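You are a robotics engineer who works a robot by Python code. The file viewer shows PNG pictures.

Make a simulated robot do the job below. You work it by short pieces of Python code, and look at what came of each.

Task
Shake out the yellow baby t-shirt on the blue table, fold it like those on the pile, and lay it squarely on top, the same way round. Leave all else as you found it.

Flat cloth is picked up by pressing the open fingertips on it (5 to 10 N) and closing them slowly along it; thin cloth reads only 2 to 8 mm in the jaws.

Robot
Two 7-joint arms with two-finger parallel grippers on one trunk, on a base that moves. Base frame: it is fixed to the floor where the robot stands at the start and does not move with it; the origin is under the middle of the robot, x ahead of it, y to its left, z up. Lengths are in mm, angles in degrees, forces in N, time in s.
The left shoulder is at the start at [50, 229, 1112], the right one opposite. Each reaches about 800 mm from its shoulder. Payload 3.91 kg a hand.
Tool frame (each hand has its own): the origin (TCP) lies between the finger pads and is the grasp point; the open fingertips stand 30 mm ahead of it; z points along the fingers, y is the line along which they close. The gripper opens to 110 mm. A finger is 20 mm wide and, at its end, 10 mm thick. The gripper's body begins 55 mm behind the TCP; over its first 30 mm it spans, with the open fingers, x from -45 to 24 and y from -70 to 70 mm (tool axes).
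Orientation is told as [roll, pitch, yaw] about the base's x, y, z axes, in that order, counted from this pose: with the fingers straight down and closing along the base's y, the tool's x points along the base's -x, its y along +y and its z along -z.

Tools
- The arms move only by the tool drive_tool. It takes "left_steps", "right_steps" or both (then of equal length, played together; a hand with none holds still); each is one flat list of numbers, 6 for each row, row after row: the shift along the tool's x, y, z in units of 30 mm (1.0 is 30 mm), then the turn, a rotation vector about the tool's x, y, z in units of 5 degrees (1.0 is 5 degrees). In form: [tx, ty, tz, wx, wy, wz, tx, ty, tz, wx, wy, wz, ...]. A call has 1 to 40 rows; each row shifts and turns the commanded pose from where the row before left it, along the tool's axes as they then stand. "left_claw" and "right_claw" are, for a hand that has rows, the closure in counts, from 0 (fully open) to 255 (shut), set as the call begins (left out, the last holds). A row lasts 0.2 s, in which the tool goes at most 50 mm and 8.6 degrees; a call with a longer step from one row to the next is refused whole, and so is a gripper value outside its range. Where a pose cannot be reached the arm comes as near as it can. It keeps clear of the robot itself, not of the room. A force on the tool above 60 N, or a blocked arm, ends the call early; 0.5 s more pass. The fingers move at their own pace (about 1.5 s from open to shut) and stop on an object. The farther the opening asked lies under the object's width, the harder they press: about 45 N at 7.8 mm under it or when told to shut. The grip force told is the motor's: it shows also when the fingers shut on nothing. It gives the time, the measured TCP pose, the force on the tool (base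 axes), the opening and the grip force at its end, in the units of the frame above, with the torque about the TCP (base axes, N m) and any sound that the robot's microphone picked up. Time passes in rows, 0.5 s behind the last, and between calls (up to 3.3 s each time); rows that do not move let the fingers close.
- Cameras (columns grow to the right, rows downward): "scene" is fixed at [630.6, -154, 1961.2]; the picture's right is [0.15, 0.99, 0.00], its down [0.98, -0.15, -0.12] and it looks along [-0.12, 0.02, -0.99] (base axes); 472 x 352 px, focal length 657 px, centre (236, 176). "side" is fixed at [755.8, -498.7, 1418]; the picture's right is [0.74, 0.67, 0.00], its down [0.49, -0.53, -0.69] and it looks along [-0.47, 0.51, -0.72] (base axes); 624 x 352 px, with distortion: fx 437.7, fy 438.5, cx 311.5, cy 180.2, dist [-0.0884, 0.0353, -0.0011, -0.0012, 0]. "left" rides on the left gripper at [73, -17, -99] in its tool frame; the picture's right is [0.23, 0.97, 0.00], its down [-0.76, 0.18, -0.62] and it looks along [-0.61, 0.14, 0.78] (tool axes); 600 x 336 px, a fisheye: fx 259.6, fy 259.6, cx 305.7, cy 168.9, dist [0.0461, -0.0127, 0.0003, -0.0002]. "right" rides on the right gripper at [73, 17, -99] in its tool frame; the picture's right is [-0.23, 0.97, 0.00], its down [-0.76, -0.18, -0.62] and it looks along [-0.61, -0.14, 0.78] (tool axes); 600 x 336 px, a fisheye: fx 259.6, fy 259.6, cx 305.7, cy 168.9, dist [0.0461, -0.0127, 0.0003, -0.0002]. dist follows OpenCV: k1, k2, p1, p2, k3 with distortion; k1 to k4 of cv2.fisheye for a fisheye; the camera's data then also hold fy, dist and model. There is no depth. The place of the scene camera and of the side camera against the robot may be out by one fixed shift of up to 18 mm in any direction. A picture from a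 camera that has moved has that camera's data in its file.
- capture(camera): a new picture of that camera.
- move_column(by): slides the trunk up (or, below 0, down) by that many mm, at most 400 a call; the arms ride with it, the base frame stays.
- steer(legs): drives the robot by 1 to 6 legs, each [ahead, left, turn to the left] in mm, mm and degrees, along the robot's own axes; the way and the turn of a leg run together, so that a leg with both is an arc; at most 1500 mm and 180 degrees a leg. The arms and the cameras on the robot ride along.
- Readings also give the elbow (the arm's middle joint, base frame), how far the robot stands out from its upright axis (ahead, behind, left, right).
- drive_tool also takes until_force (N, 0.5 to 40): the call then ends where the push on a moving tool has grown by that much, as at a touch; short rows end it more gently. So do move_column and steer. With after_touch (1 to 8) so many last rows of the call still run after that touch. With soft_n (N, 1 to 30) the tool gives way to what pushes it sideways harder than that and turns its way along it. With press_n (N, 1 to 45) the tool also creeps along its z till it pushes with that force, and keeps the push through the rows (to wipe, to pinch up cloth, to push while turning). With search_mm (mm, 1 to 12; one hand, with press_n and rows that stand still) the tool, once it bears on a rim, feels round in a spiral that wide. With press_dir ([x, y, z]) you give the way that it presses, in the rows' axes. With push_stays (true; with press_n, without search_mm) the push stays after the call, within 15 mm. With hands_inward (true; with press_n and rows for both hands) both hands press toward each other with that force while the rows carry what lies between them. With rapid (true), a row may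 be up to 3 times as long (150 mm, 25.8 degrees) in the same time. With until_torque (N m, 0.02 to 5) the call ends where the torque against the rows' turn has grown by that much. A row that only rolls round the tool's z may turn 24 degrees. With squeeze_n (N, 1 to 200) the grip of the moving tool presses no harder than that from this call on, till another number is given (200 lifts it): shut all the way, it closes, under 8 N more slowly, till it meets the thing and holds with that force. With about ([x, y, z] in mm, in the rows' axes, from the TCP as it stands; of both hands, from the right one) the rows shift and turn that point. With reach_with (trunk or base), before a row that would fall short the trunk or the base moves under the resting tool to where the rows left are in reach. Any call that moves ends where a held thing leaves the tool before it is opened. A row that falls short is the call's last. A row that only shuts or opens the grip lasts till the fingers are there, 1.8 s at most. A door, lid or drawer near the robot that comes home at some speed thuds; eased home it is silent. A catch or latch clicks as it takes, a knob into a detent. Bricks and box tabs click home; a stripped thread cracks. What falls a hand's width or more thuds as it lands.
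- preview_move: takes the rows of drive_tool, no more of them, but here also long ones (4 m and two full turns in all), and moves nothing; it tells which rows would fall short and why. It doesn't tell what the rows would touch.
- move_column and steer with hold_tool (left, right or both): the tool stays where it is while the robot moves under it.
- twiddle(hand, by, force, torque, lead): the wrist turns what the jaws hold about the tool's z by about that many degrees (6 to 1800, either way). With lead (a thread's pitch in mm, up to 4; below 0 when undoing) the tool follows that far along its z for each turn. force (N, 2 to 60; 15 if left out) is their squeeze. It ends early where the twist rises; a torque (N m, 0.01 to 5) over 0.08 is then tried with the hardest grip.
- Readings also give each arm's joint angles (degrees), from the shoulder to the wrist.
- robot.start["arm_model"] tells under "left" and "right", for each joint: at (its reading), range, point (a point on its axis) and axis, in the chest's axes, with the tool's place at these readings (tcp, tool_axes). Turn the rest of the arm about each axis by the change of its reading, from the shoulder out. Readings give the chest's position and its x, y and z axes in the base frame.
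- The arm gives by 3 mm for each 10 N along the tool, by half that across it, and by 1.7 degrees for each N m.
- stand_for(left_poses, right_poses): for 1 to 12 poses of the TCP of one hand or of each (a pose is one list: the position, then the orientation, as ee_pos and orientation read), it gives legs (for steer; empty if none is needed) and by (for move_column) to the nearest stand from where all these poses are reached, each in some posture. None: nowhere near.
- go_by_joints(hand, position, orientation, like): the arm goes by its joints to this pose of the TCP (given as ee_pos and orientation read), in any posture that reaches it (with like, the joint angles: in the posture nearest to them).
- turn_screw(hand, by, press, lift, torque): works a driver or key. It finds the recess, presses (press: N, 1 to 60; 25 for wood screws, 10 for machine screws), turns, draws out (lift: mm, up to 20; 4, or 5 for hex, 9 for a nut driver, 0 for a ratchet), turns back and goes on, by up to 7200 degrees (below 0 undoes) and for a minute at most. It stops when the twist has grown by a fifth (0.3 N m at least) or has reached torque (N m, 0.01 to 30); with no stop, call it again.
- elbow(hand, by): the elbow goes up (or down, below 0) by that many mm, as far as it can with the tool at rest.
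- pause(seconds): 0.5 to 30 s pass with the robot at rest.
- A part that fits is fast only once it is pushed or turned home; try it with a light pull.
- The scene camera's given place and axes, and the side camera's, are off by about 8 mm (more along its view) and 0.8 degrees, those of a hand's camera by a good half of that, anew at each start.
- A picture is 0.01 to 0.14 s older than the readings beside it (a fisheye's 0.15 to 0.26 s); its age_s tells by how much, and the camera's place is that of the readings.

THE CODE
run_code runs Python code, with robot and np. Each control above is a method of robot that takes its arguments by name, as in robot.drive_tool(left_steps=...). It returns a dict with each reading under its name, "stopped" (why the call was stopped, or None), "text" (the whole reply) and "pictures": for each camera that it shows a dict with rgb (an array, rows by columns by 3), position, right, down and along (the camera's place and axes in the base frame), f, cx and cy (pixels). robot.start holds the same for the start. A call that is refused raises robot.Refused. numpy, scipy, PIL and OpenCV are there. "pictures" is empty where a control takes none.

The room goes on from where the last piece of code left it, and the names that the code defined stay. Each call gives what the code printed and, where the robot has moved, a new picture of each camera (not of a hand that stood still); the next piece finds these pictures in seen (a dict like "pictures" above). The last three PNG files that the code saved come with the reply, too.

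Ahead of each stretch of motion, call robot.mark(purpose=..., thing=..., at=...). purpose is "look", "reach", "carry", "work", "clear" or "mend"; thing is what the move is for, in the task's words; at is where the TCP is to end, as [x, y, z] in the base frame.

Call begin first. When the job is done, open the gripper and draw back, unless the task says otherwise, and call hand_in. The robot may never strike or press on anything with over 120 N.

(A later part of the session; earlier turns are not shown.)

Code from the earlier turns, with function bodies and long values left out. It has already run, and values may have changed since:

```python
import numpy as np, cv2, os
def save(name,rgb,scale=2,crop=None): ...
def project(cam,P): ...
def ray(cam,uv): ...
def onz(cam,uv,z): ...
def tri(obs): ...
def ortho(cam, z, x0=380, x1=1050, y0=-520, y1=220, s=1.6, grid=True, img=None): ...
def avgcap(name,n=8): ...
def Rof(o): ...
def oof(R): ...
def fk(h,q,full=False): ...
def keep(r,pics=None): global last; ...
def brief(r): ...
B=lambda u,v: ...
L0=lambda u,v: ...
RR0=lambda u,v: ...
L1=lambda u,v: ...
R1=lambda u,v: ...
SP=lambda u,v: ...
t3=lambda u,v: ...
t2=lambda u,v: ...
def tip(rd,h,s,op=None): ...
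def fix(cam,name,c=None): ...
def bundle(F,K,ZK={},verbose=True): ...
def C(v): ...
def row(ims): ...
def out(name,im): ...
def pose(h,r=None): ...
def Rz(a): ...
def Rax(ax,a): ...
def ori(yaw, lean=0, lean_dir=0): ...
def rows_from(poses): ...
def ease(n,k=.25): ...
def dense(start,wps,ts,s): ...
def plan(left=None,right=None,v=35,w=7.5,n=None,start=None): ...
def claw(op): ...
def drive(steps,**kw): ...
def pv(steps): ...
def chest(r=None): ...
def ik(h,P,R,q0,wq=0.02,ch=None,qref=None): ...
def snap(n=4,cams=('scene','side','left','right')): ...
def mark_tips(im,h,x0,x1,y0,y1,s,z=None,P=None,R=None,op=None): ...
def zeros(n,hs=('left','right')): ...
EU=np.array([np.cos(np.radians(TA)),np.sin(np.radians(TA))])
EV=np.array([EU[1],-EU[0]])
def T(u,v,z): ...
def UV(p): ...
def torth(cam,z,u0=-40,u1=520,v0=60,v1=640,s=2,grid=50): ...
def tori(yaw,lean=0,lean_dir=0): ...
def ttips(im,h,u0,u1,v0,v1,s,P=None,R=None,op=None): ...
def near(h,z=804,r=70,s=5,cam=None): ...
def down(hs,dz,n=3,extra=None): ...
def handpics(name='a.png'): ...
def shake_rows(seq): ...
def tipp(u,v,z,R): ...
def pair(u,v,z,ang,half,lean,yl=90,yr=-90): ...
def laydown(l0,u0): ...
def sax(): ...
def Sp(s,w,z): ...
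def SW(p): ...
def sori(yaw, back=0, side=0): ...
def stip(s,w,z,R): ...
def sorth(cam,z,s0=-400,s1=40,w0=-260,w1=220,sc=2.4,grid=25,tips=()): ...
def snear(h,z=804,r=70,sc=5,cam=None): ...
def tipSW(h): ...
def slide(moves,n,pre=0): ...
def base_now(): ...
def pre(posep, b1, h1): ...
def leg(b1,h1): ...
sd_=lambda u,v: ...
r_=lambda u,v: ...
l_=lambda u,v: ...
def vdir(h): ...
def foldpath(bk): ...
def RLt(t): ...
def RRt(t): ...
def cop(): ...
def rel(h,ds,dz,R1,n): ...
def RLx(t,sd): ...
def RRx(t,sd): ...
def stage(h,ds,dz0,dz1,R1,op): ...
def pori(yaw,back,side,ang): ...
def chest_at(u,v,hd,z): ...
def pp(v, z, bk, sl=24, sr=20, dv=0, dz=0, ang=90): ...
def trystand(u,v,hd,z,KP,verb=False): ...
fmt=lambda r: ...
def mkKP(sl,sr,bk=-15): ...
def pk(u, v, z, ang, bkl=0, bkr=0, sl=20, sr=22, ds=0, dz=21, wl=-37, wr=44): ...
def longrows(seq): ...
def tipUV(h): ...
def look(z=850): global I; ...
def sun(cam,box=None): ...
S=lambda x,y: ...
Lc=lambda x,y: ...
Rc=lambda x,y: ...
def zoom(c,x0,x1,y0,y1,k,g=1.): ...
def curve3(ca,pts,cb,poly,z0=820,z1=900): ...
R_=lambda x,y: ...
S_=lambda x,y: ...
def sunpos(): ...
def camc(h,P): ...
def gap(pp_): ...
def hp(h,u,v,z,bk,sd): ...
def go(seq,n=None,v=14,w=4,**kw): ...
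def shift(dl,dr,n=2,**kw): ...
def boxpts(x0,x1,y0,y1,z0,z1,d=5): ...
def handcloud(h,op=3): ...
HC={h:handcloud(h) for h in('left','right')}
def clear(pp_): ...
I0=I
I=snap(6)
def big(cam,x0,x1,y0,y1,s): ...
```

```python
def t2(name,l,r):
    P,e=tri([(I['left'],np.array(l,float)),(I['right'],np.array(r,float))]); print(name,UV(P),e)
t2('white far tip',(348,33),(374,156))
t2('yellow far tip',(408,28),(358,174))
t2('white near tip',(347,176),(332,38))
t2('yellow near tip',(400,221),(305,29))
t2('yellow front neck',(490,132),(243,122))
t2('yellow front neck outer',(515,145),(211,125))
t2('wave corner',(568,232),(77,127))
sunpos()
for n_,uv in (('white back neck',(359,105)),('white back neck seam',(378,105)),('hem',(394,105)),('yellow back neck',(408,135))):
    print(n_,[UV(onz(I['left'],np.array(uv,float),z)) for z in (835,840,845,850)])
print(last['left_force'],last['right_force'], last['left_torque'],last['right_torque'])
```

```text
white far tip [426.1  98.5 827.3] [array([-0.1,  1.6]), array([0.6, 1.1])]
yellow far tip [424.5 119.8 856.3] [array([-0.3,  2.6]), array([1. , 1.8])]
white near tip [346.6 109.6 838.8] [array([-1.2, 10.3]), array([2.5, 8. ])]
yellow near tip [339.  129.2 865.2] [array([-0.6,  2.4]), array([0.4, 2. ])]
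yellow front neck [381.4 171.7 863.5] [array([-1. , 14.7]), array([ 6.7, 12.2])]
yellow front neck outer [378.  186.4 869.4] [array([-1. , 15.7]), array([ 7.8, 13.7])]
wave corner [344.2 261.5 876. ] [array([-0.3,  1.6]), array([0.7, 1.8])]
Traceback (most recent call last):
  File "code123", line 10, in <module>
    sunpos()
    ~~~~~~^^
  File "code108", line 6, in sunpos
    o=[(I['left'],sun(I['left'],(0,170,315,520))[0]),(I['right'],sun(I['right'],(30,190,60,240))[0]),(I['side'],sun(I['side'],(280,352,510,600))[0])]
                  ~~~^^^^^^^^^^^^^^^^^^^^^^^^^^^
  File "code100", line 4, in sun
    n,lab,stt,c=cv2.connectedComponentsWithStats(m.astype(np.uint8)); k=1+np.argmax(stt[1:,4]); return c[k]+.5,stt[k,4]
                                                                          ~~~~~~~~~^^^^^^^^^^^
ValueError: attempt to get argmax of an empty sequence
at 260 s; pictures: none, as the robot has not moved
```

```python
tl=tipUV('left'); tr=tipUV('right')
seq=[(hp('left',tl[0],tl[1]-5,815,0,30),hp('right',tr[0],tr[1],868,12,21)),
     (hp('left',371,78,835,-6,28),hp('right',396,185,915,12,21)),
     (hp('left',376,88,862,-22,15),hp('right',405,245,950,12,21)),
     (hp('left',380,108,868,-35,0),hp('right',410,275,960,12,21))]
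st=plan(left=[s[0] for s in seq],right=[s[1] for s in seq],v=22,w=6); pv(st)
for a,b in zip(plan.D['left'],plan.D['right']): print(UV(a[0]+30*a[1][:,2]),UV(b[0]+30*b[1][:,2]),clear((a,b)))
R=seq[-1][0][1]
def uvz(d): return np.round([d[:2]@EU,d[:2]@EV,d[2]],2)
print([uvz(R[:,i]) for i in range(3)])
print('cam',UV(seq[-1][0][0]+R@np.array([73,-17,-99.])))
print(np.round(EU,3),np.round(EV,3))
```

```text
13 rows: left hand would fall short: row 11, 12 (row 11: the arm is stretched; short by 4.0 mm and 4.0 degrees; no clear posture reaches the last pose from here; it does with the base 100.0 mm ahead and 0.0 to the left; it does with the tool turned by [3.0, -24.0, 17.0] degrees about the base axes; with reach_with the robot looks for a place from which the rows are in reach)
[369.7  88.  813.1] [390.7 142.8 848.9] (np.float64(29.2), array([ 88., -10., -96.]), array([ 24.,  70., -60.]), 'low over pile', 880)
[369.6  86.1 813.5] [390.7 142.7 855.8] (np.float64(27.8), array([ 87.,  -9., -96.]), array([ 24.,  70., -55.]), 'low over pile', 882)
[369.7  82.9 815.1] [390.7 142.8 868.6] (np.float64(27.0), array([  91.,   -8., -100.]), array([ 24.,  70., -55.]), 'low over pile', 884)
[370.   80.2 819.6] [391.6 149.9 885.3] (np.float64(36.6), array([  92.,   -7., -106.]), array([ 24.,  70., -55.]), 'low over pile', 890)
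[370.5  78.2 827.2] [393.7 167.2 901.5] (np.float64(40.5), array([ 24.,  70., -55.]), array([10., 12., 30.]), 'low over pile', 900)
[371.   78.  835.1] [396.  185.3 915.2] (np.float64(52.7), array([ 24.,  70., -55.]), array([10., 12., 30.]), 'low over pile', 910)
[371.2  80.7 843.5] [398.5 202.9 927.6] (np.float64(68.9), array([ 24.,  70., -55.]), array([10., 12., 30.]), 'low over pile', 923)
[373.   83.6 852.9] [401.4 221.8 938.8] (np.float64(88.8), array([ 24.,  70., -55.]), array([10., 12., 30.]), 'low over pile', 938)
[375.2  86.6 860.2] [404.  238.7 947.3] (np.float64(107.5), array([ 24.,  70., -91.]), array([ 24.,  70., -55.]), 'low over pile', 950)
[376.7  89.8 863.1] [406.  251.  952.4] (np.float64(117.8), array([ 24.,  70., -87.]), array([ 24.,  70., -55.]), 'low over pile', 961)
[377.9  94.9 865.1] [407.7 261.4 956.4] (np.float64(126.4), array([ 24.,  70., -78.]), array([ 24.,  70., -55.]), 'low over pile', 971)
[378.9 101.1 866.7] [409.  269.3 959. ] (np.float64(132.6), array([ 24.,  70., -69.]), array([ 24.,  70., -55.]), 'low over pile', 978)
[379.6 105.7 867.6] [409.7 273.4 959.9] (np.float64(135.3), array([ 24.,  70., -60.]), array([ 14.,  70., -55.]), 'low over pile', 981)
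[380. 108. 868.] [410. 275. 960.] (np.float64(136.1), array([ 24.,  70., -60.]), array([ 14.,  70., -55.]), 'low over pile', 982)
[array([ 1.,  0., -0.]), array([-0. ,  0.8,  0.6]), array([-0. ,  0.6, -0.8])]
cam [453.   20.1 963.9]
[1.  0.1] [ 0.1 -1. ]
at 260 s; pictures: scene, side
```

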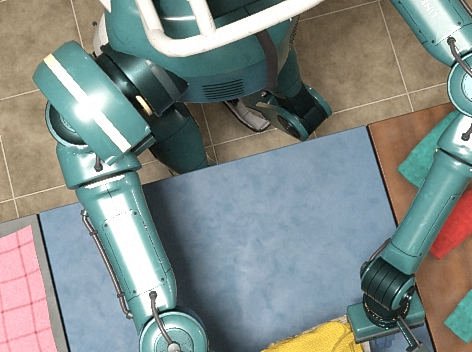

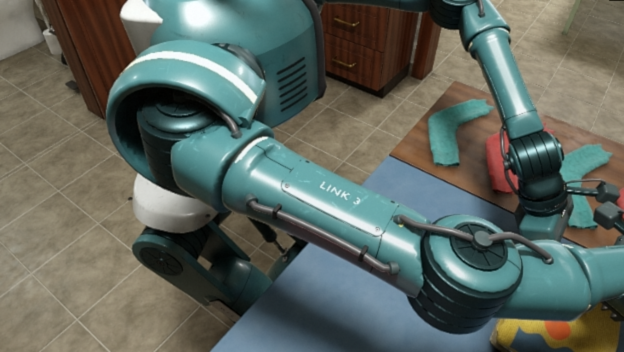

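```python
def w3(d): return np.r_[d[0]*EU+d[1]*EV,d[2]]
def sco(y,t,sd=0):
    y=np.radians(y);t=np.radians(t)
    z=w3([np.sin(t)*np.sin(y),np.sin(t)*np.cos(y),-np.cos(t)]); x=w3([np.cos(y),-np.sin(y),0]); R=np.c_[x,np.cross(z,x),z]
    return R
print(np.round(sco(0,35)-seq[-1][0][1],3))
for y,t in ((10,35),(15,35),(20,35),(25,35),(20,40),(25,40)):
    R=sco(y,t)
    s2=seq[:3]+[(tipp(378,105,868,R),seq[-1][1]),(tipp(385,145,850,R),seq[-1][1]),(tipp(384,110,862,R),seq[-1][1])]
    print(y,t,robot.preview_move(**longrows(s2))['text'][:160])
```

```text
[[-0.  0.  0.]
 [ 0.  0. -0.]
 [ 0.  0.  0.]]
10 35 left hand would fall short: row 5, 6 (row 5: the arm is stretched; short by 40.0 mm and 2.0 degrees; no clear posture reaches the last pose from here; it does w
15 35 every row is in reach
20 35 every row is in reach
25 35 every row is in reach
20 40 every row is in reach
25 40 every row is in reach
at 260 s; pictures: scene, side
```

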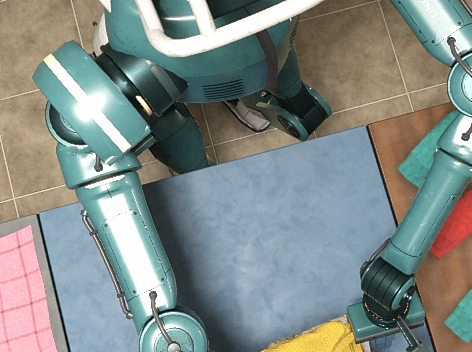

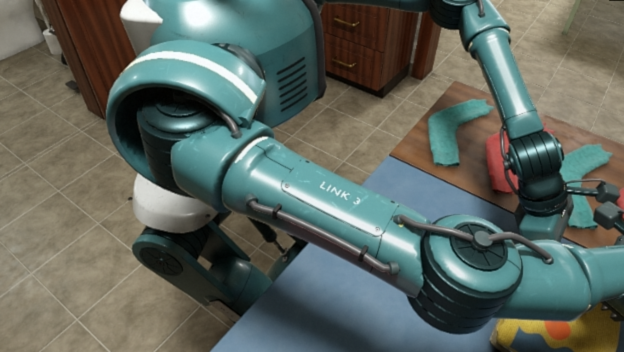

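```python
RS=sco(20,38)
seq=[(hp('left',tl[0],tl[1]-6,815,0,30),hp('right',tr[0],tr[1],868,12,21)),
     (hp('left',370,77,838,-8,28),hp('right',396,180,910,12,21)),
     (hp('left',370,86,862,-24,20),hp('right',402,220,935,12,21)),
     (tipp(370,103,870,RS),hp('right',405,240,942,12,21))]
st=plan(left=[s[0] for s in seq],right=[s[1] for s in seq],v=22,w=6); pv(st)
print(min(clear((a,b))[0] for a,b in zip(plan.D['left'],plan.D['right'])))
robot.mark(purpose='mend',thing='collar of the yellow baby t-shirt (to square it on the pile)',at=[float(x) for x in seq[-1][0][0]])
Ia=I
r=drive(st); print(r['stopped'],tipUV('left'),tipUV('right'),last['left_force'],last['right_force'])
I=snap(5)
out('a.png',big(I['left'],220,560,0,260,3.6))
out('b.png',big(I['right'],160,480,0,240,3.8))
out('c.png',row([torth(I[h],850,280,490,80,320,2.0,25) for h in('left','right','side')]))
```

```text
14 rows: every row is in reach
27.6
None [370.3 103.6 869.3] [404.3 238.9 941.4] [0.5, -0.5, 0.4] [-0.2, 0.6, 0.1]
at 263 s; pictures: scene, right, left, side, a.png, b.png, c.png
```

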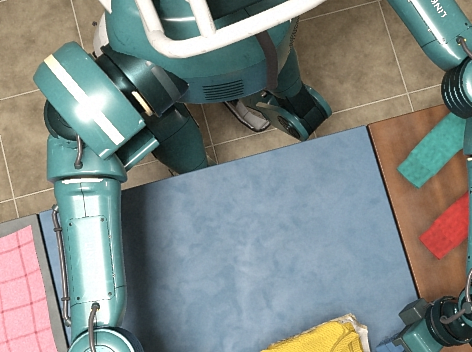

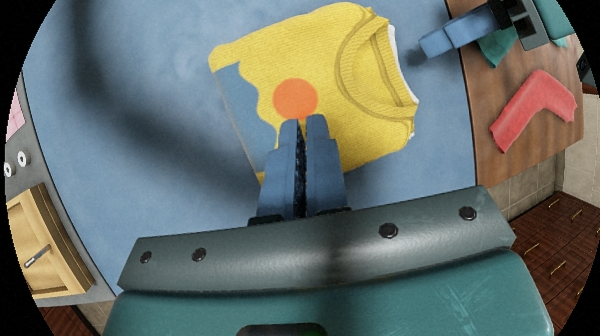

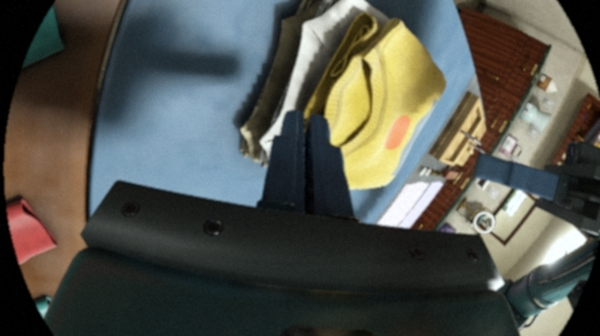

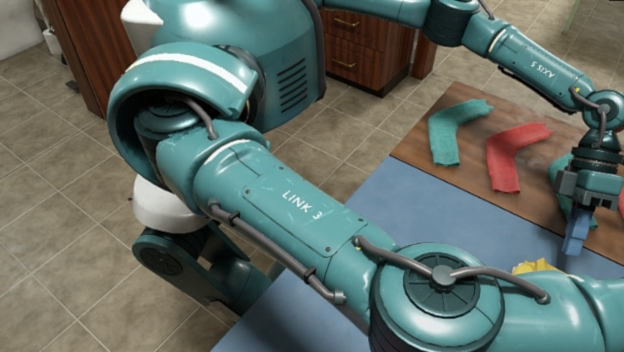

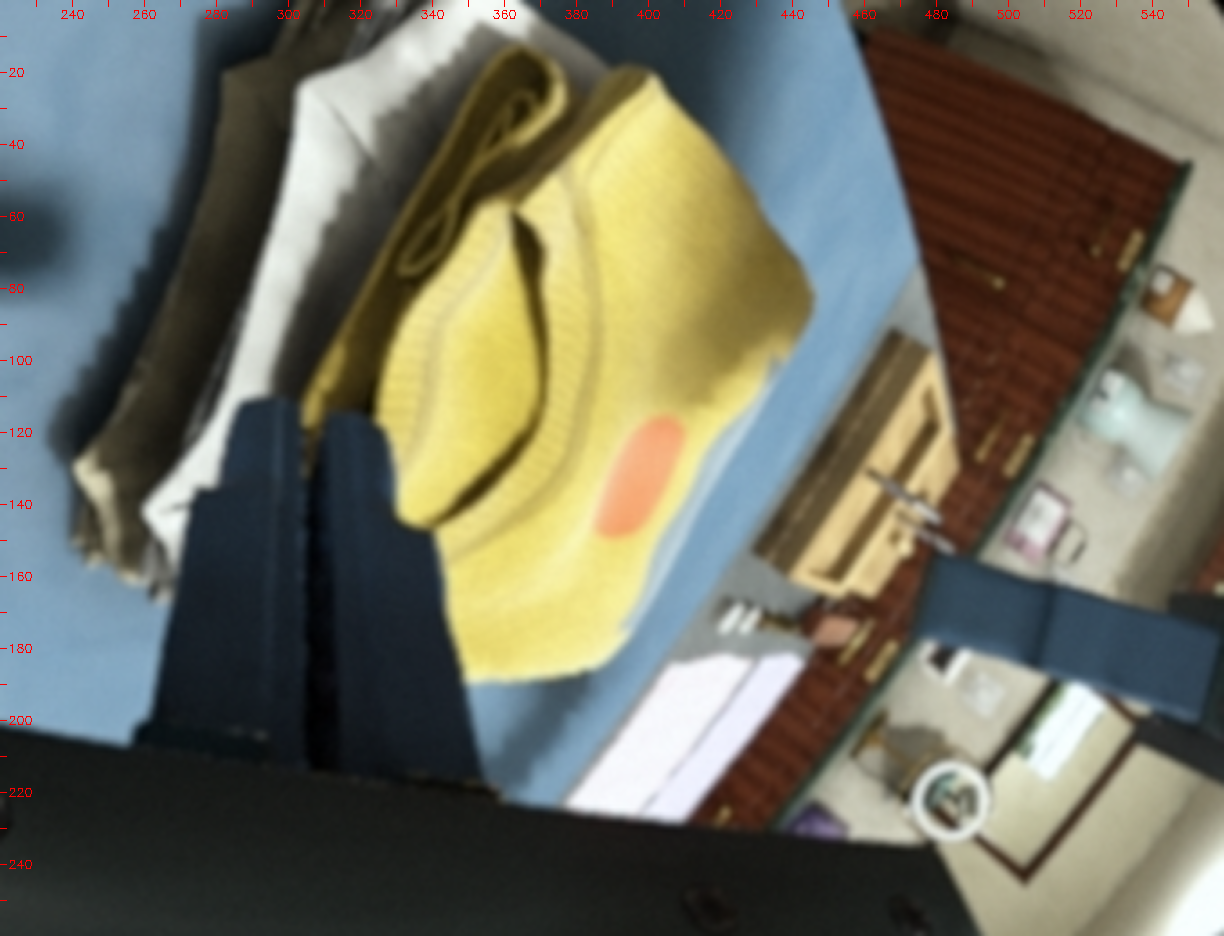

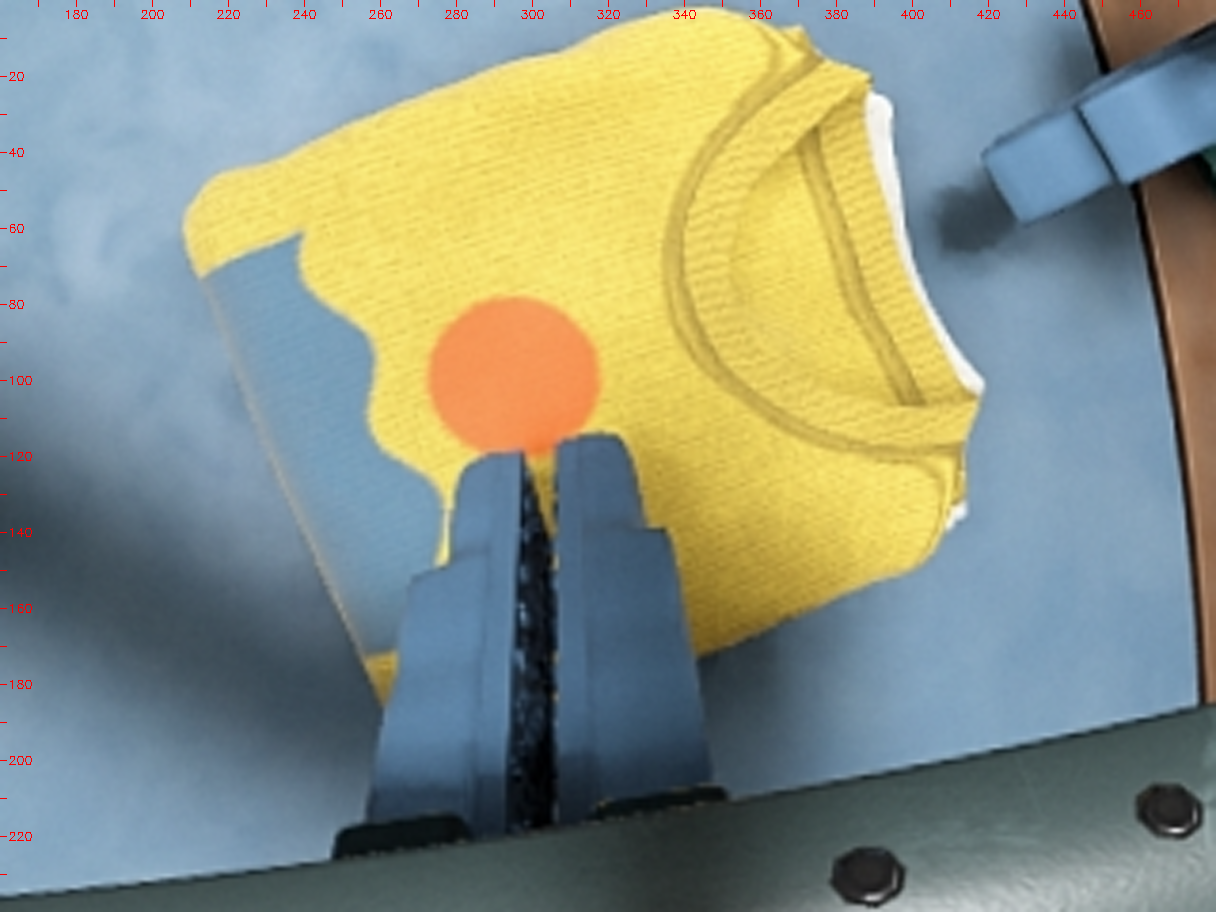

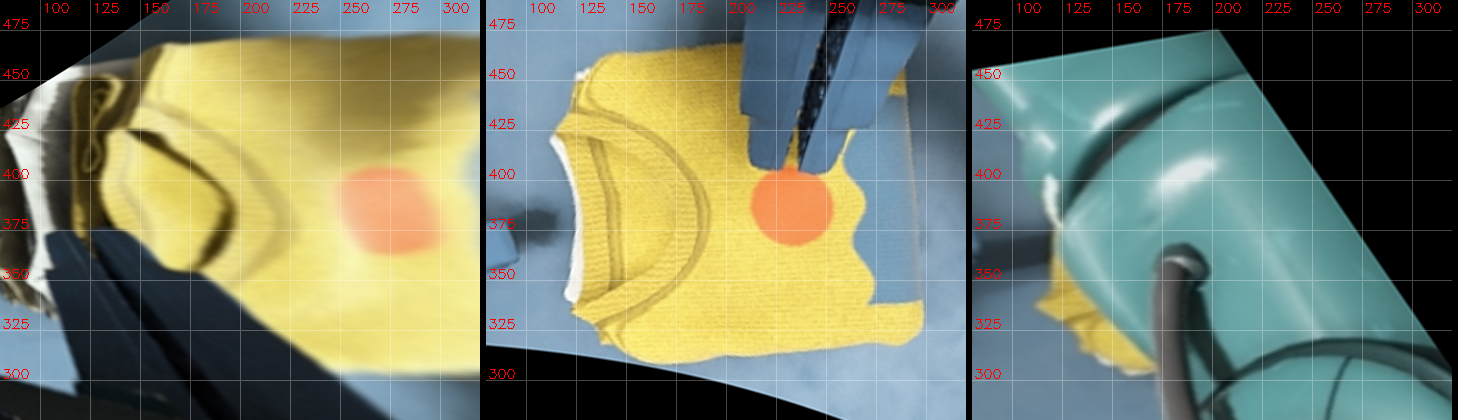

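```python
def big2(cam,x0,x1,y0,y1,s,g=1.):
    c=dict(cam); c['rgb']=np.clip((cam['rgb']/255.)**g*255,0,255).astype(np.uint8); return big(c,x0,x1,y0,y1,s)
out('a.png',big2(I['left'],270,410,0,160,8,.75))
out('b.png',big2(I['right'],330,450,0,150,8))
t2('white far tip',(303,25),(419,102))
t2('white near tip',(260,143),(394,26))
t2('yellow far tip',(360,56),(417,104))
t2('wave far corner',(436,99),(256,173))
print('cams',UV(I['left']['position']),UV(I['right']['position']))
```

```text
white far tip [424.5 100.2 828.8] [array([-0.1,  0.1]), array([0. , 0.1])]
white near tip [338.5 110.  832.2] [array([-0.4,  0.8]), array([-0.1,  0.6])]
yellow far tip [422.  122.1 862.8] [array([-1.6,  2.1]), array([0.4, 1.6])]
wave far corner [440.2 287.4 861.8] [array([-0.7,  0.8]), array([0.4, 1.3])]
cams [407.3  -8.6 961.3] [ 382.4  248.6 1090.3]
at 263 s; pictures: a.png, b.png
```

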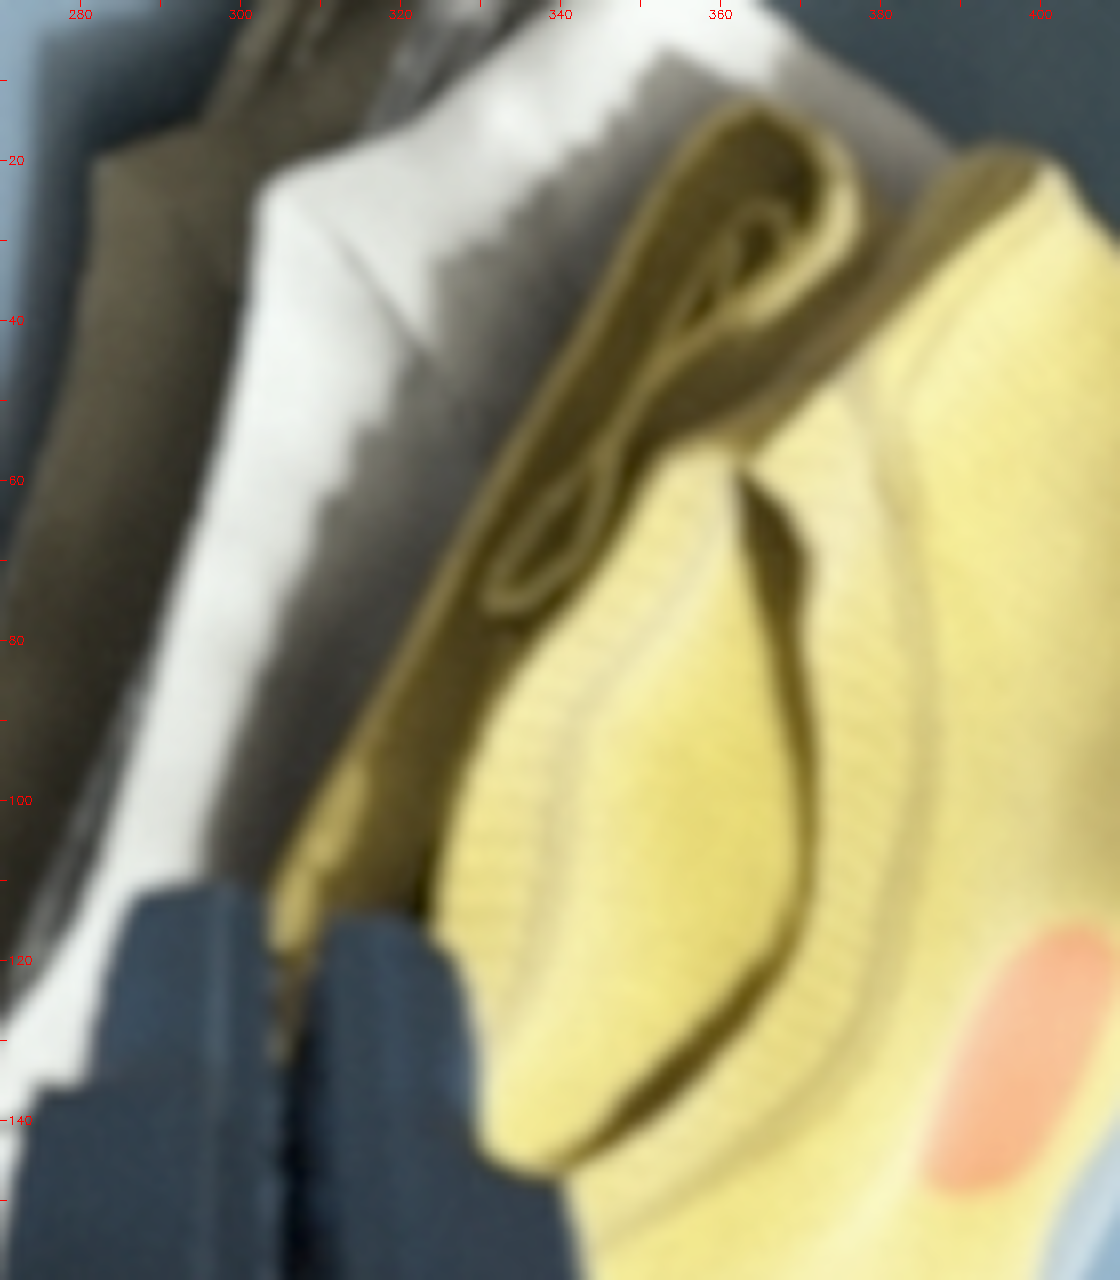

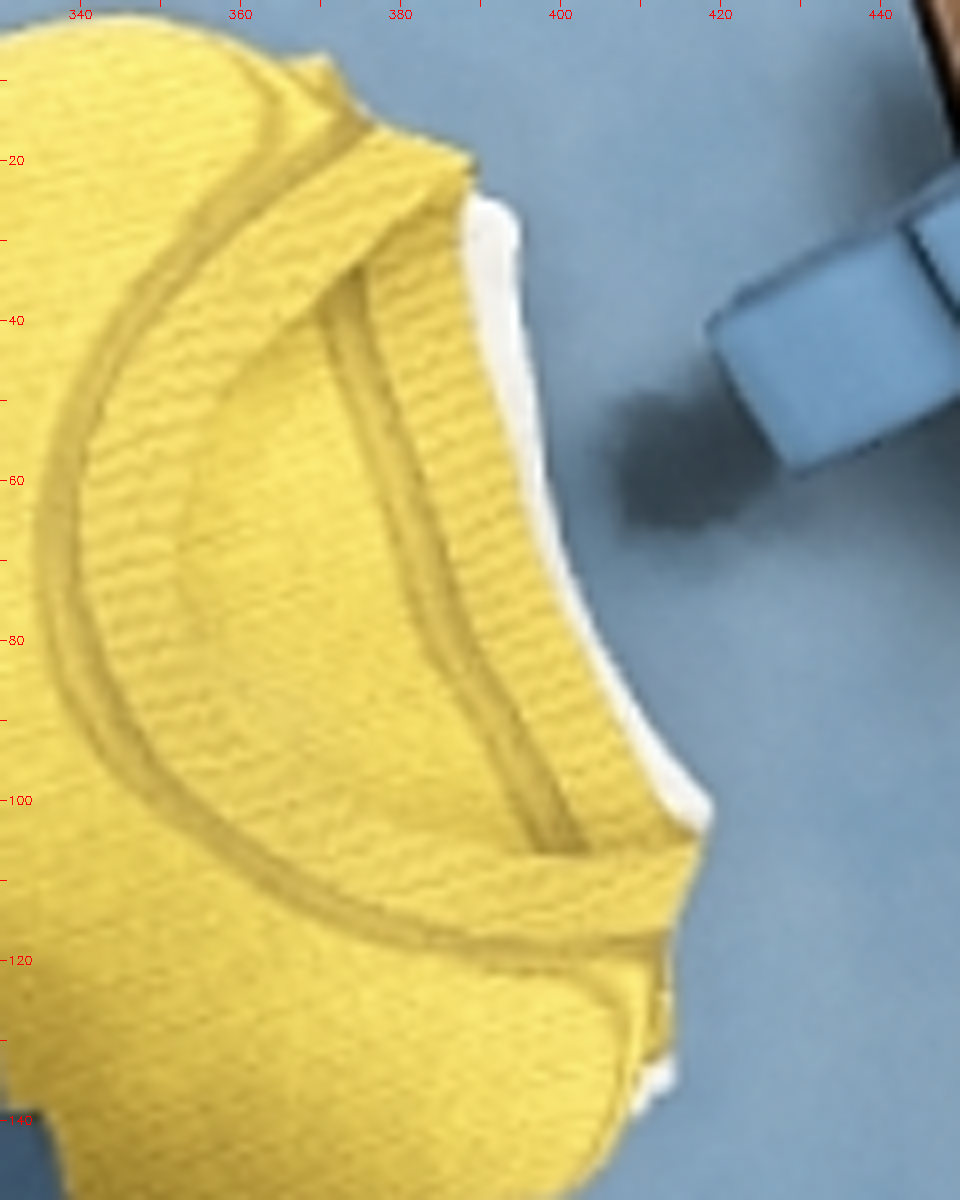

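```python
print('band edge'); curve3('left',[(352,58),(345,71),(337,80),(330,89),(326,100),(324,112)],'right',[(387.5,26),(389,38),(392,50),(395,61),(399,72),(404,83),(409,94),(413,102),(417,104)])
I['la']=Ia['left']; I['ra']=Ia['right']
print('hem edge'); curve3('left',[(343,40),(336,52),(329,66),(321,81),(312,96),(304,109)],'la',[(406,0),(405,30),(403,55),(399,80),(394,105),(389,130),(383,155),(379,175),(378,200),(377,222)])
print('white back neck'); curve3('left',[(301,40),(298,60),(292,75),(288,90),(284,105)],'right',[(394,28),(396,42),(398,58),(401,70),(407,84),(413,94),(419,101)])
print('loop far tip',[UV(onz(I['left'],np.array([331,75.]),z)) for z in (845,848,851)])
print('near loop',[UV(onz(Ia['left'],np.array([402,146.]),z)) for z in (845,850,855)])
print('seam'); curve3('left',[(352,76),(343,88),(340,100),(339,112),(336,124)],'right',[(373,34),(377,50),(381,64),(386,80),(393,93),(399,105)])
print('front neck'); curve3('left',[(371,70),(372,90),(372,108),(367,124),(356,135),(344,144)],'right',[(385,24),(370,38),(359,48),(353,62),(353,74),(360,89),(372,100),(385,105),(400,107),(416,104)])
```

```text
band edge
   [420.2 121.4 859. ] 0.2
   [411.1 124.9 856.5] 0.1
   [403.5 125.5 854. ] 0.1
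   [396.  126.1 852. ] 0.1
   [388.2 128.1 852. ] 0.2
   [380.3 130.  854. ] 0.0
hem edge
   [428.9 124.7 842.5] 0.1
   [419.7 125.5 841.5] 0.1
   [409.  125.1 842.5] 0.2
   [397.6 124.7 843. ] 0.1
   [385.6 124.5 842.5] 0.3
   [374.9 124.7 841.5] 0.3
white back neck
   [415.6 104.9 828.5] 0.2
   [403.  110.2 829. ] 0.2
   [392.  112.1 828.5] 0.2
   [381.5 114.2 829.5] 0.2
   [371.  114.9 832. ] 0.1
loop far tip [array([404.3, 128.4, 845. ]), array([404.4, 124.9, 848. ]), array([404.5, 121.4, 851. ])]
near loop [array([372. , 132.1, 845. ]), array([371.8, 129.5, 850. ]), array([371.7, 126.9, 855. ])]
seam
   [410.8 138.8 853. ] 0.1
   [400.3 140.7 850. ] 0.2
   [391.7 143.3 851. ] 0.2
   [383.9 145.4 854. ] 0.1
   [375.1 146.8 856. ] 0.1
front neck
   [419.5 128.2 871. ] 0.9
   [409.5 160.1 859.5] 0.2
   [397.5 172.3 860.5] 0.3
   [384.2 177.  861.5] 0.3
   [371.9 175.5 859. ] 0.2
   [361.5 168.1 858. ] 0.5
at 263 s; pictures: none, as the robot has not moved
```

```python
def byA(u,v,z,R=RS,w=25): return (T(u,v,z)+w/2*R[:,1]-30*R[:,2],R)
def Anow():
    p,R=pose('left'); return UV(p+30*R[:,2]-last['left_opening']/2*R[:,1])
st=plan(left=[byA(383,120,850)],n=4); pv(st)
r=drive(st,left_claw=claw(24)); print(r['stopped'],Anow(),last['left_opening'],last['left_force'])
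Ib=I
I=snap(4)
def overlay(cam,x0,x1,y0,y1,s,g=.7,pts=()):
    im=big2(cam,x0,x1,y0,y1,s,g)
    for P,col in pts:
        for q in project(cam,np.array(P)): cv2.circle(im,(int((q[0]-x0)*s),int((q[1]-y0)*s)),3,col,-1)
    return im
p,R=pose('left'); A=p+30*R[:,2]-last['left_opening']/2*R[:,1]
fin=[A+x*R[:,0]-y*R[:,1] for x in(-10,10) for y in(0,10)]
band=[T(*x) for x in[(411.1,124.9,856.5),(403.5,125.5,854),(396,126.1,852),(388.2,128.1,852),(380.3,130,854)]]
hem=[T(*x) for x in[(409,125.1,842.5),(397.6,124.7,843),(385.6,124.5,842.5),(374.9,124.7,841.5)]]
out('a.png',overlay(I['left'],240,390,20,170,7,pts=[(fin,(255,0,255)),(band,(255,0,0)),(hem,(0,255,0))]))
out('b.png',overlay(I['right'],330,470,0,150,7,1,pts=[(fin,(255,0,255)),(band,(255,0,0))]))
```

```text
4 rows: every row is in reach
None [382.6 120.3 851.1] 24.1 [0.2, -0.3, 0.5]
at 264 s; pictures: scene, left, side, a.png, b.png
```

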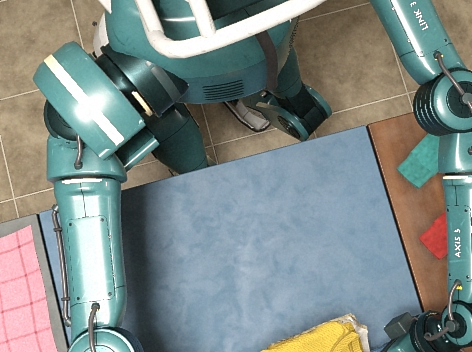

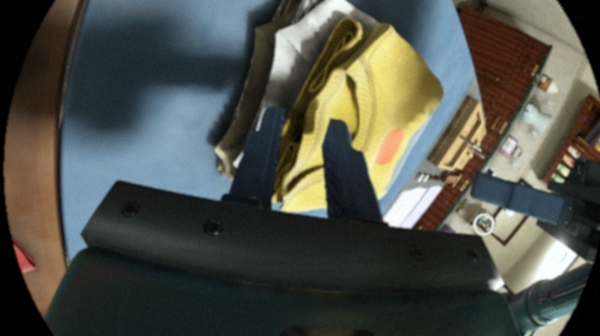

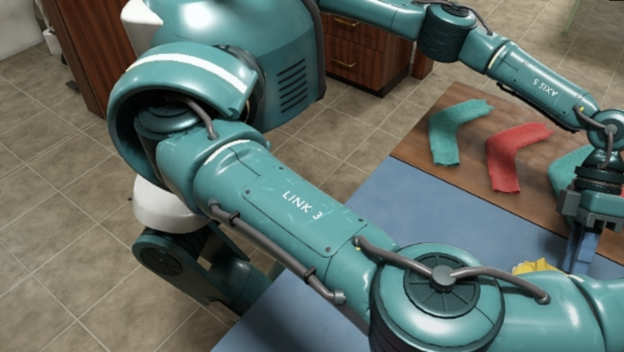

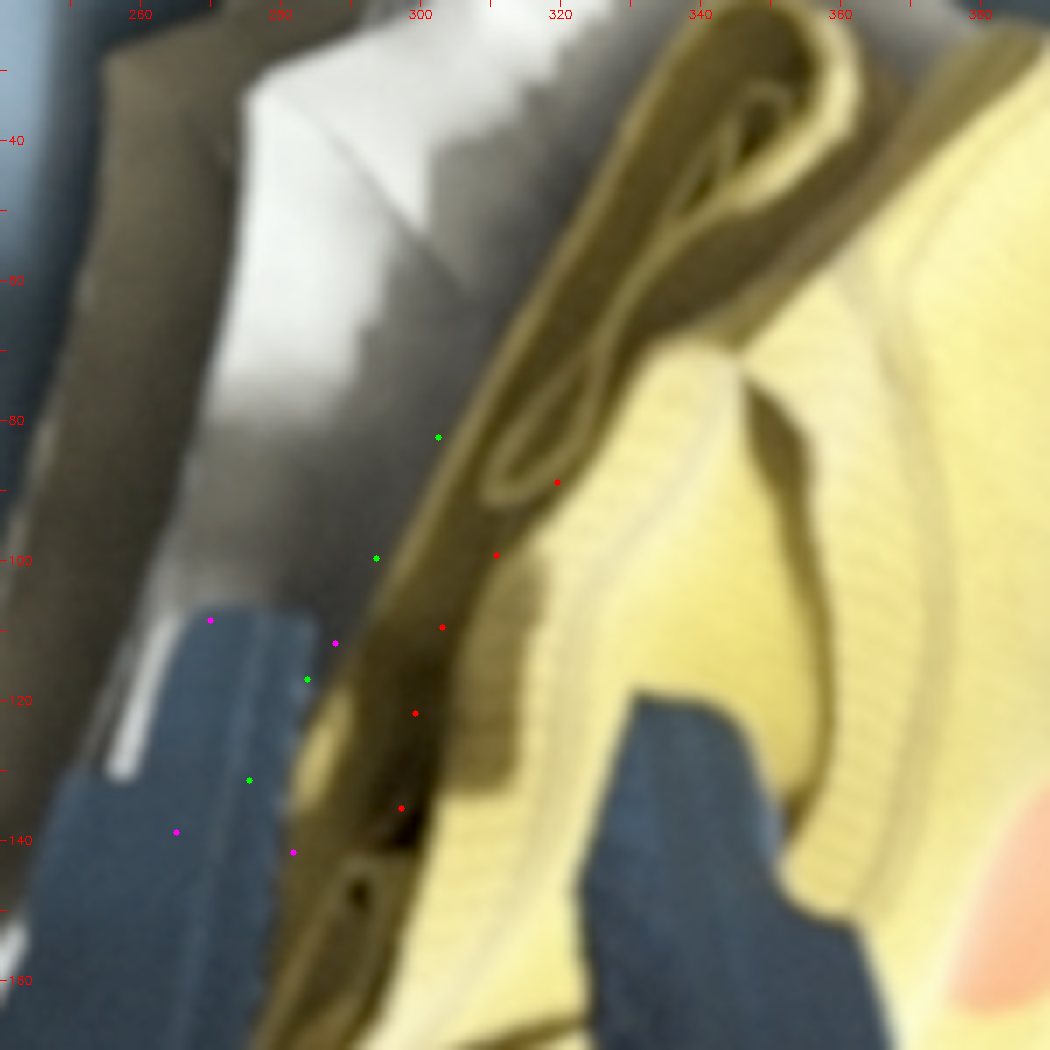

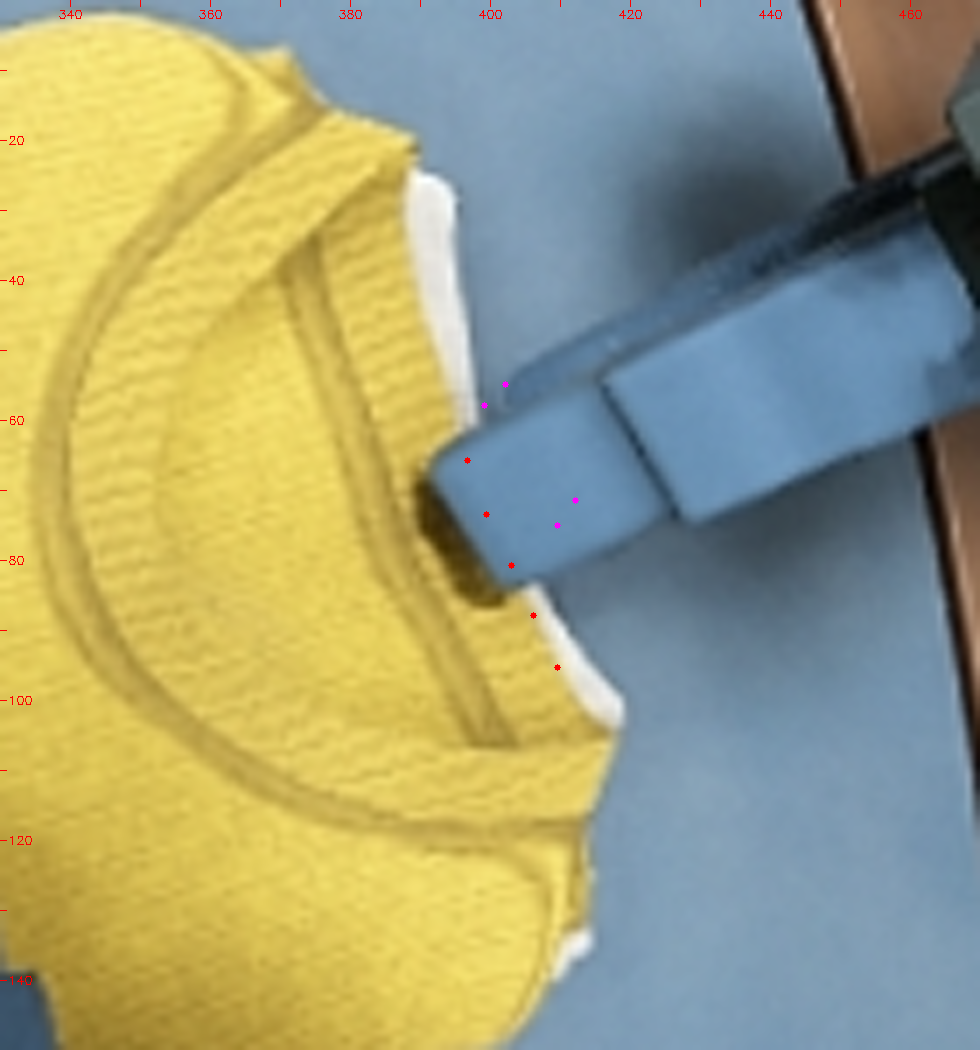

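```python
t2('upper finger far outer corner',(346,122),(402,85))
p,R=pose('left'); print('model',UV(p+29*R[:,2]+(12+9)*R[:,1]+10*R[:,0]))
t2('white far tip',(275,33),(419,102))
t2('yellow far tip',(345,70),(417,104))
print('band edge'); curve3('left',[(332,71),(326,84),(318,94),(310,102),(306,114),(303,128),(301,142),(297,156)],'right',[(387.5,26),(389,38),(392,50),(395,61),(399,72),(404,83),(409,94),(413,102),(417,104)])
I['lb']=Ib['left']; I['la']=Ia['left']
print('hem edge'); curve3('left',[(321,52),(313,67),(305,83),(297,99),(289,115),(283,128)],'la',[(406,0),(405,30),(403,55),(399,80),(394,105),(389,130),(383,155),(379,175),(378,200),(377,222)])
for n_,q in(('far loop',(309,91)),('near loop',(291,142))): print(n_,[UV(onz(I['left'],np.array(q,float),z)) for z in (846,850,854)])
print('A far corner on its ray',[UV(onz(I['left'],np.array([285,108.]),z)) for z in (846,848,850,852)])
```

```text
upper finger far outer corner [400.2 139.1 872.6] [array([-1.9,  2.8]), array([0.2, 2.1])]
model [400.6 140.7 872.3]
white far tip [425.7 101.  830. ] [array([-1.6,  2.3]), array([0.2, 1.4])]
yellow far tip [423.2 123.7 865.6] [array([-4. ,  5.3]), array([0.7, 3.5])]
band edge
   [422.9 121.4 861. ] 2.4
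   [415.2 124.6 859. ] 0.2
   [408.2 125.7 856.5] 0.1
   [401.9 125.9 854. ] 0.1
   [394.5 127.7 854. ] 0.2
   [386.1 130.1 855. ] 0.2
   [377.9 132.2 857. ] 0.4
   [369.1 132.8 859. ] 0.4
hem edge
   [429.3 123.  846. ] 0.1
   [419.8 123.6 845.5] 0.2
   [409.7 123.5 846. ] 0.3
   [399.5 123.2 846.5] 0.2
   [389.2 122.4 847.5] 0.3
   [381.  121.9 848.5] 0.1
far loop [array([406.2, 129.5, 846. ]), array([406.9, 125.2, 850. ]), array([407.5, 120.9, 854. ])]
near loop [array([371.4, 136.9, 846. ]), array([373.4, 132.3, 850. ]), array([375.4, 127.7, 854. ])]
A far corner on its ray [array([392.2, 118.5, 846. ]), array([392.8, 116.5, 848. ]), array([393.4, 114.6, 850. ]), array([394. , 112.6, 852. ])]
at 264 s; pictures: none, as the robot has not moved
```

```python
st=plan(left=[byA(387.5,128,850.3),byA(390,143,849.8)],n=6); pv(st)
r=drive(st); print(r['stopped'],Anow(),last['left_opening'],last['left_force'])
Ic=I
I=snap(4)
out('a.png',big2(I['left'],220,390,10,180,6,.7))
out('b.png',big2(I['right'],330,470,0,150,7,1))
```

```text
6 rows: every row is in reach
None [390.6 143.2 849.5] 24.1 [-0.1, -0.3, 0.4]
at 266 s; pictures: scene, left, side, a.png, b.png
```

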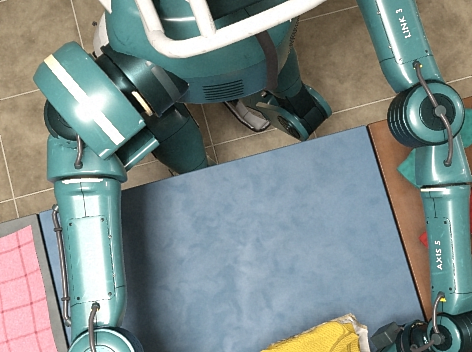

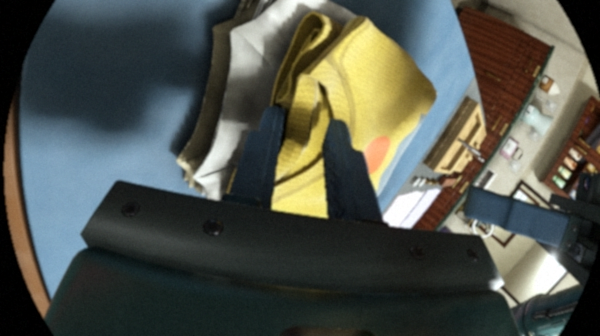

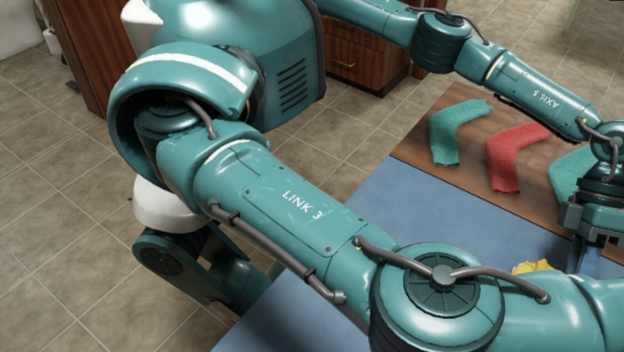

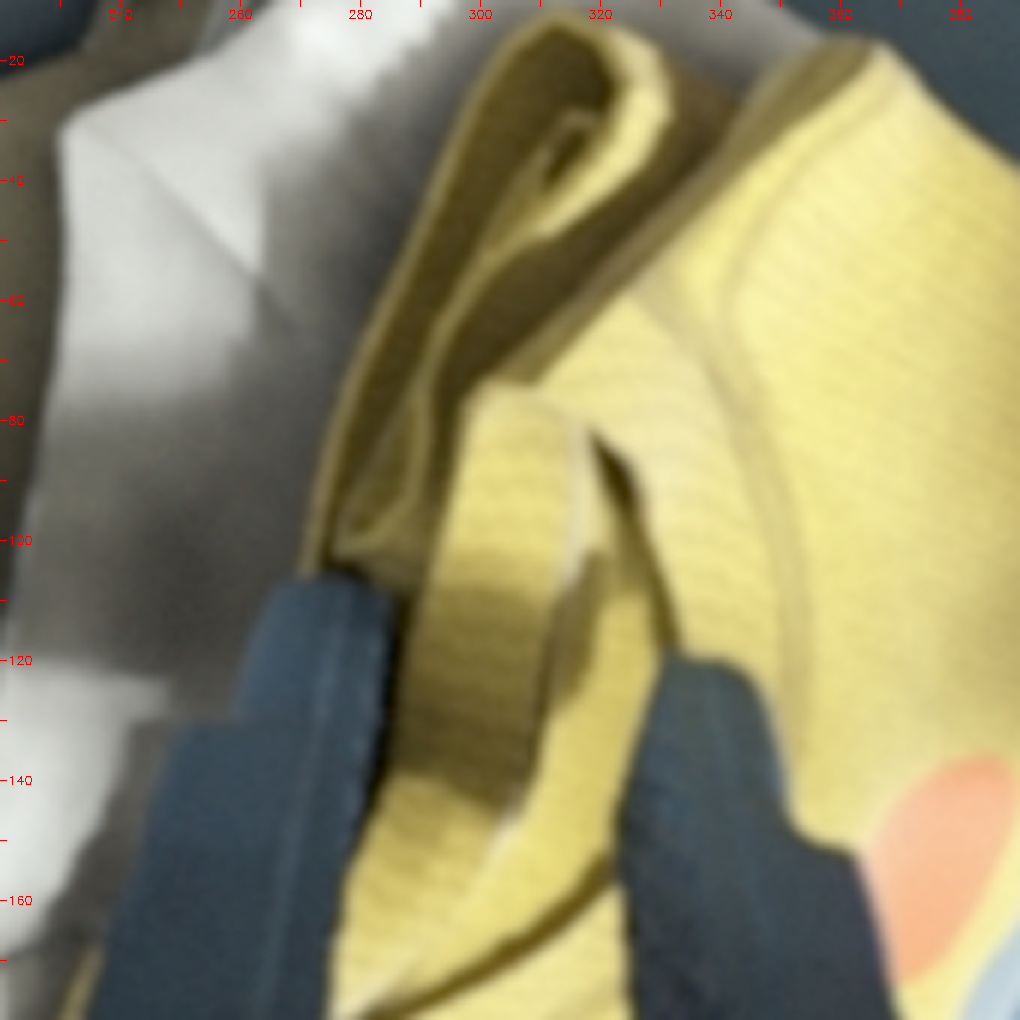

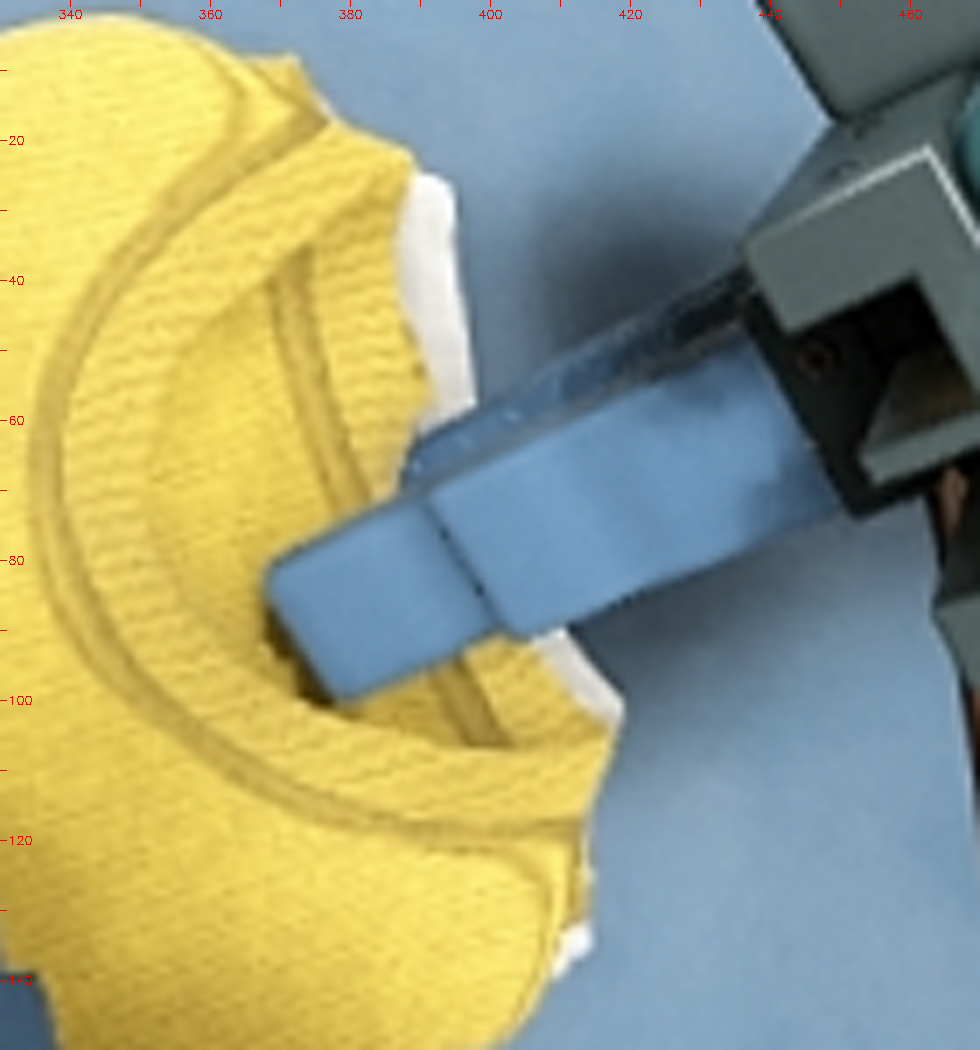

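```python
R2=sco(20,57)
st=plan(left=[byA(390,143,853,sco(20,47)),byA(390,146,857.5,R2)],n=6); pv(st)
print(robot.preview_move(left_steps=[float(x) for x in rows_from([pose('left'),byA(390,146,857.5,R2),byA(388,112,853,R2),byA(386,90,855,R2),byA(370,60,920,R2)]).ravel()])['text'])
pl=plan.D['left'][-1]; Pc=np.array([UV(x) for x in pl[0]+HC['left']@pl[1].T]); m=HC['left'][:,2]<-50
print('lowest body point',Pc[m][np.argmin(Pc[m][:,2])])
```

```text
6 rows: every row is in reach
every row is in reach
lowest body point [312.6  65.  855.6]
at 266 s; pictures: scene, side
```

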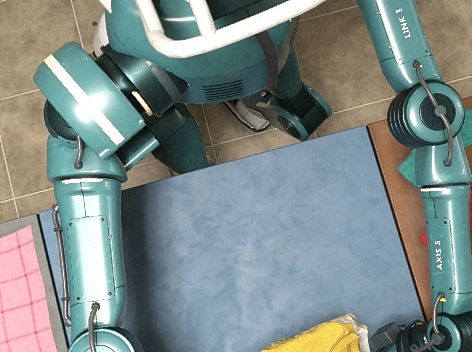

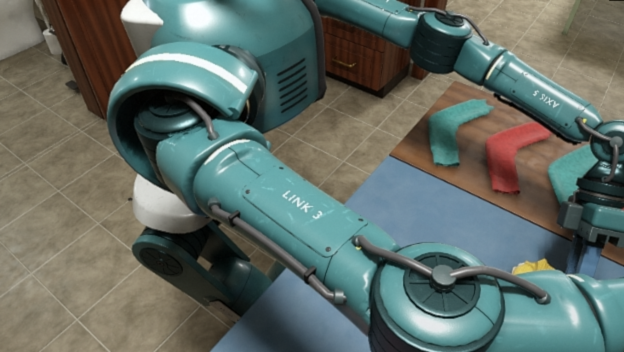

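```python
r=drive(st); print(r['stopped'],Anow(),last['left_opening'],last['left_force'])
Id=I
I=snap(4)
out('a.png',big2(I['left'],220,390,10,180,6,.7))
out('b.png',big2(I['right'],330,470,0,150,7,1))
```

```text
None [389.7 146.  858.2] 24.1 [0.4, -0.4, 0.3]
at 267 s; pictures: scene, left, side, a.png, b.png
```

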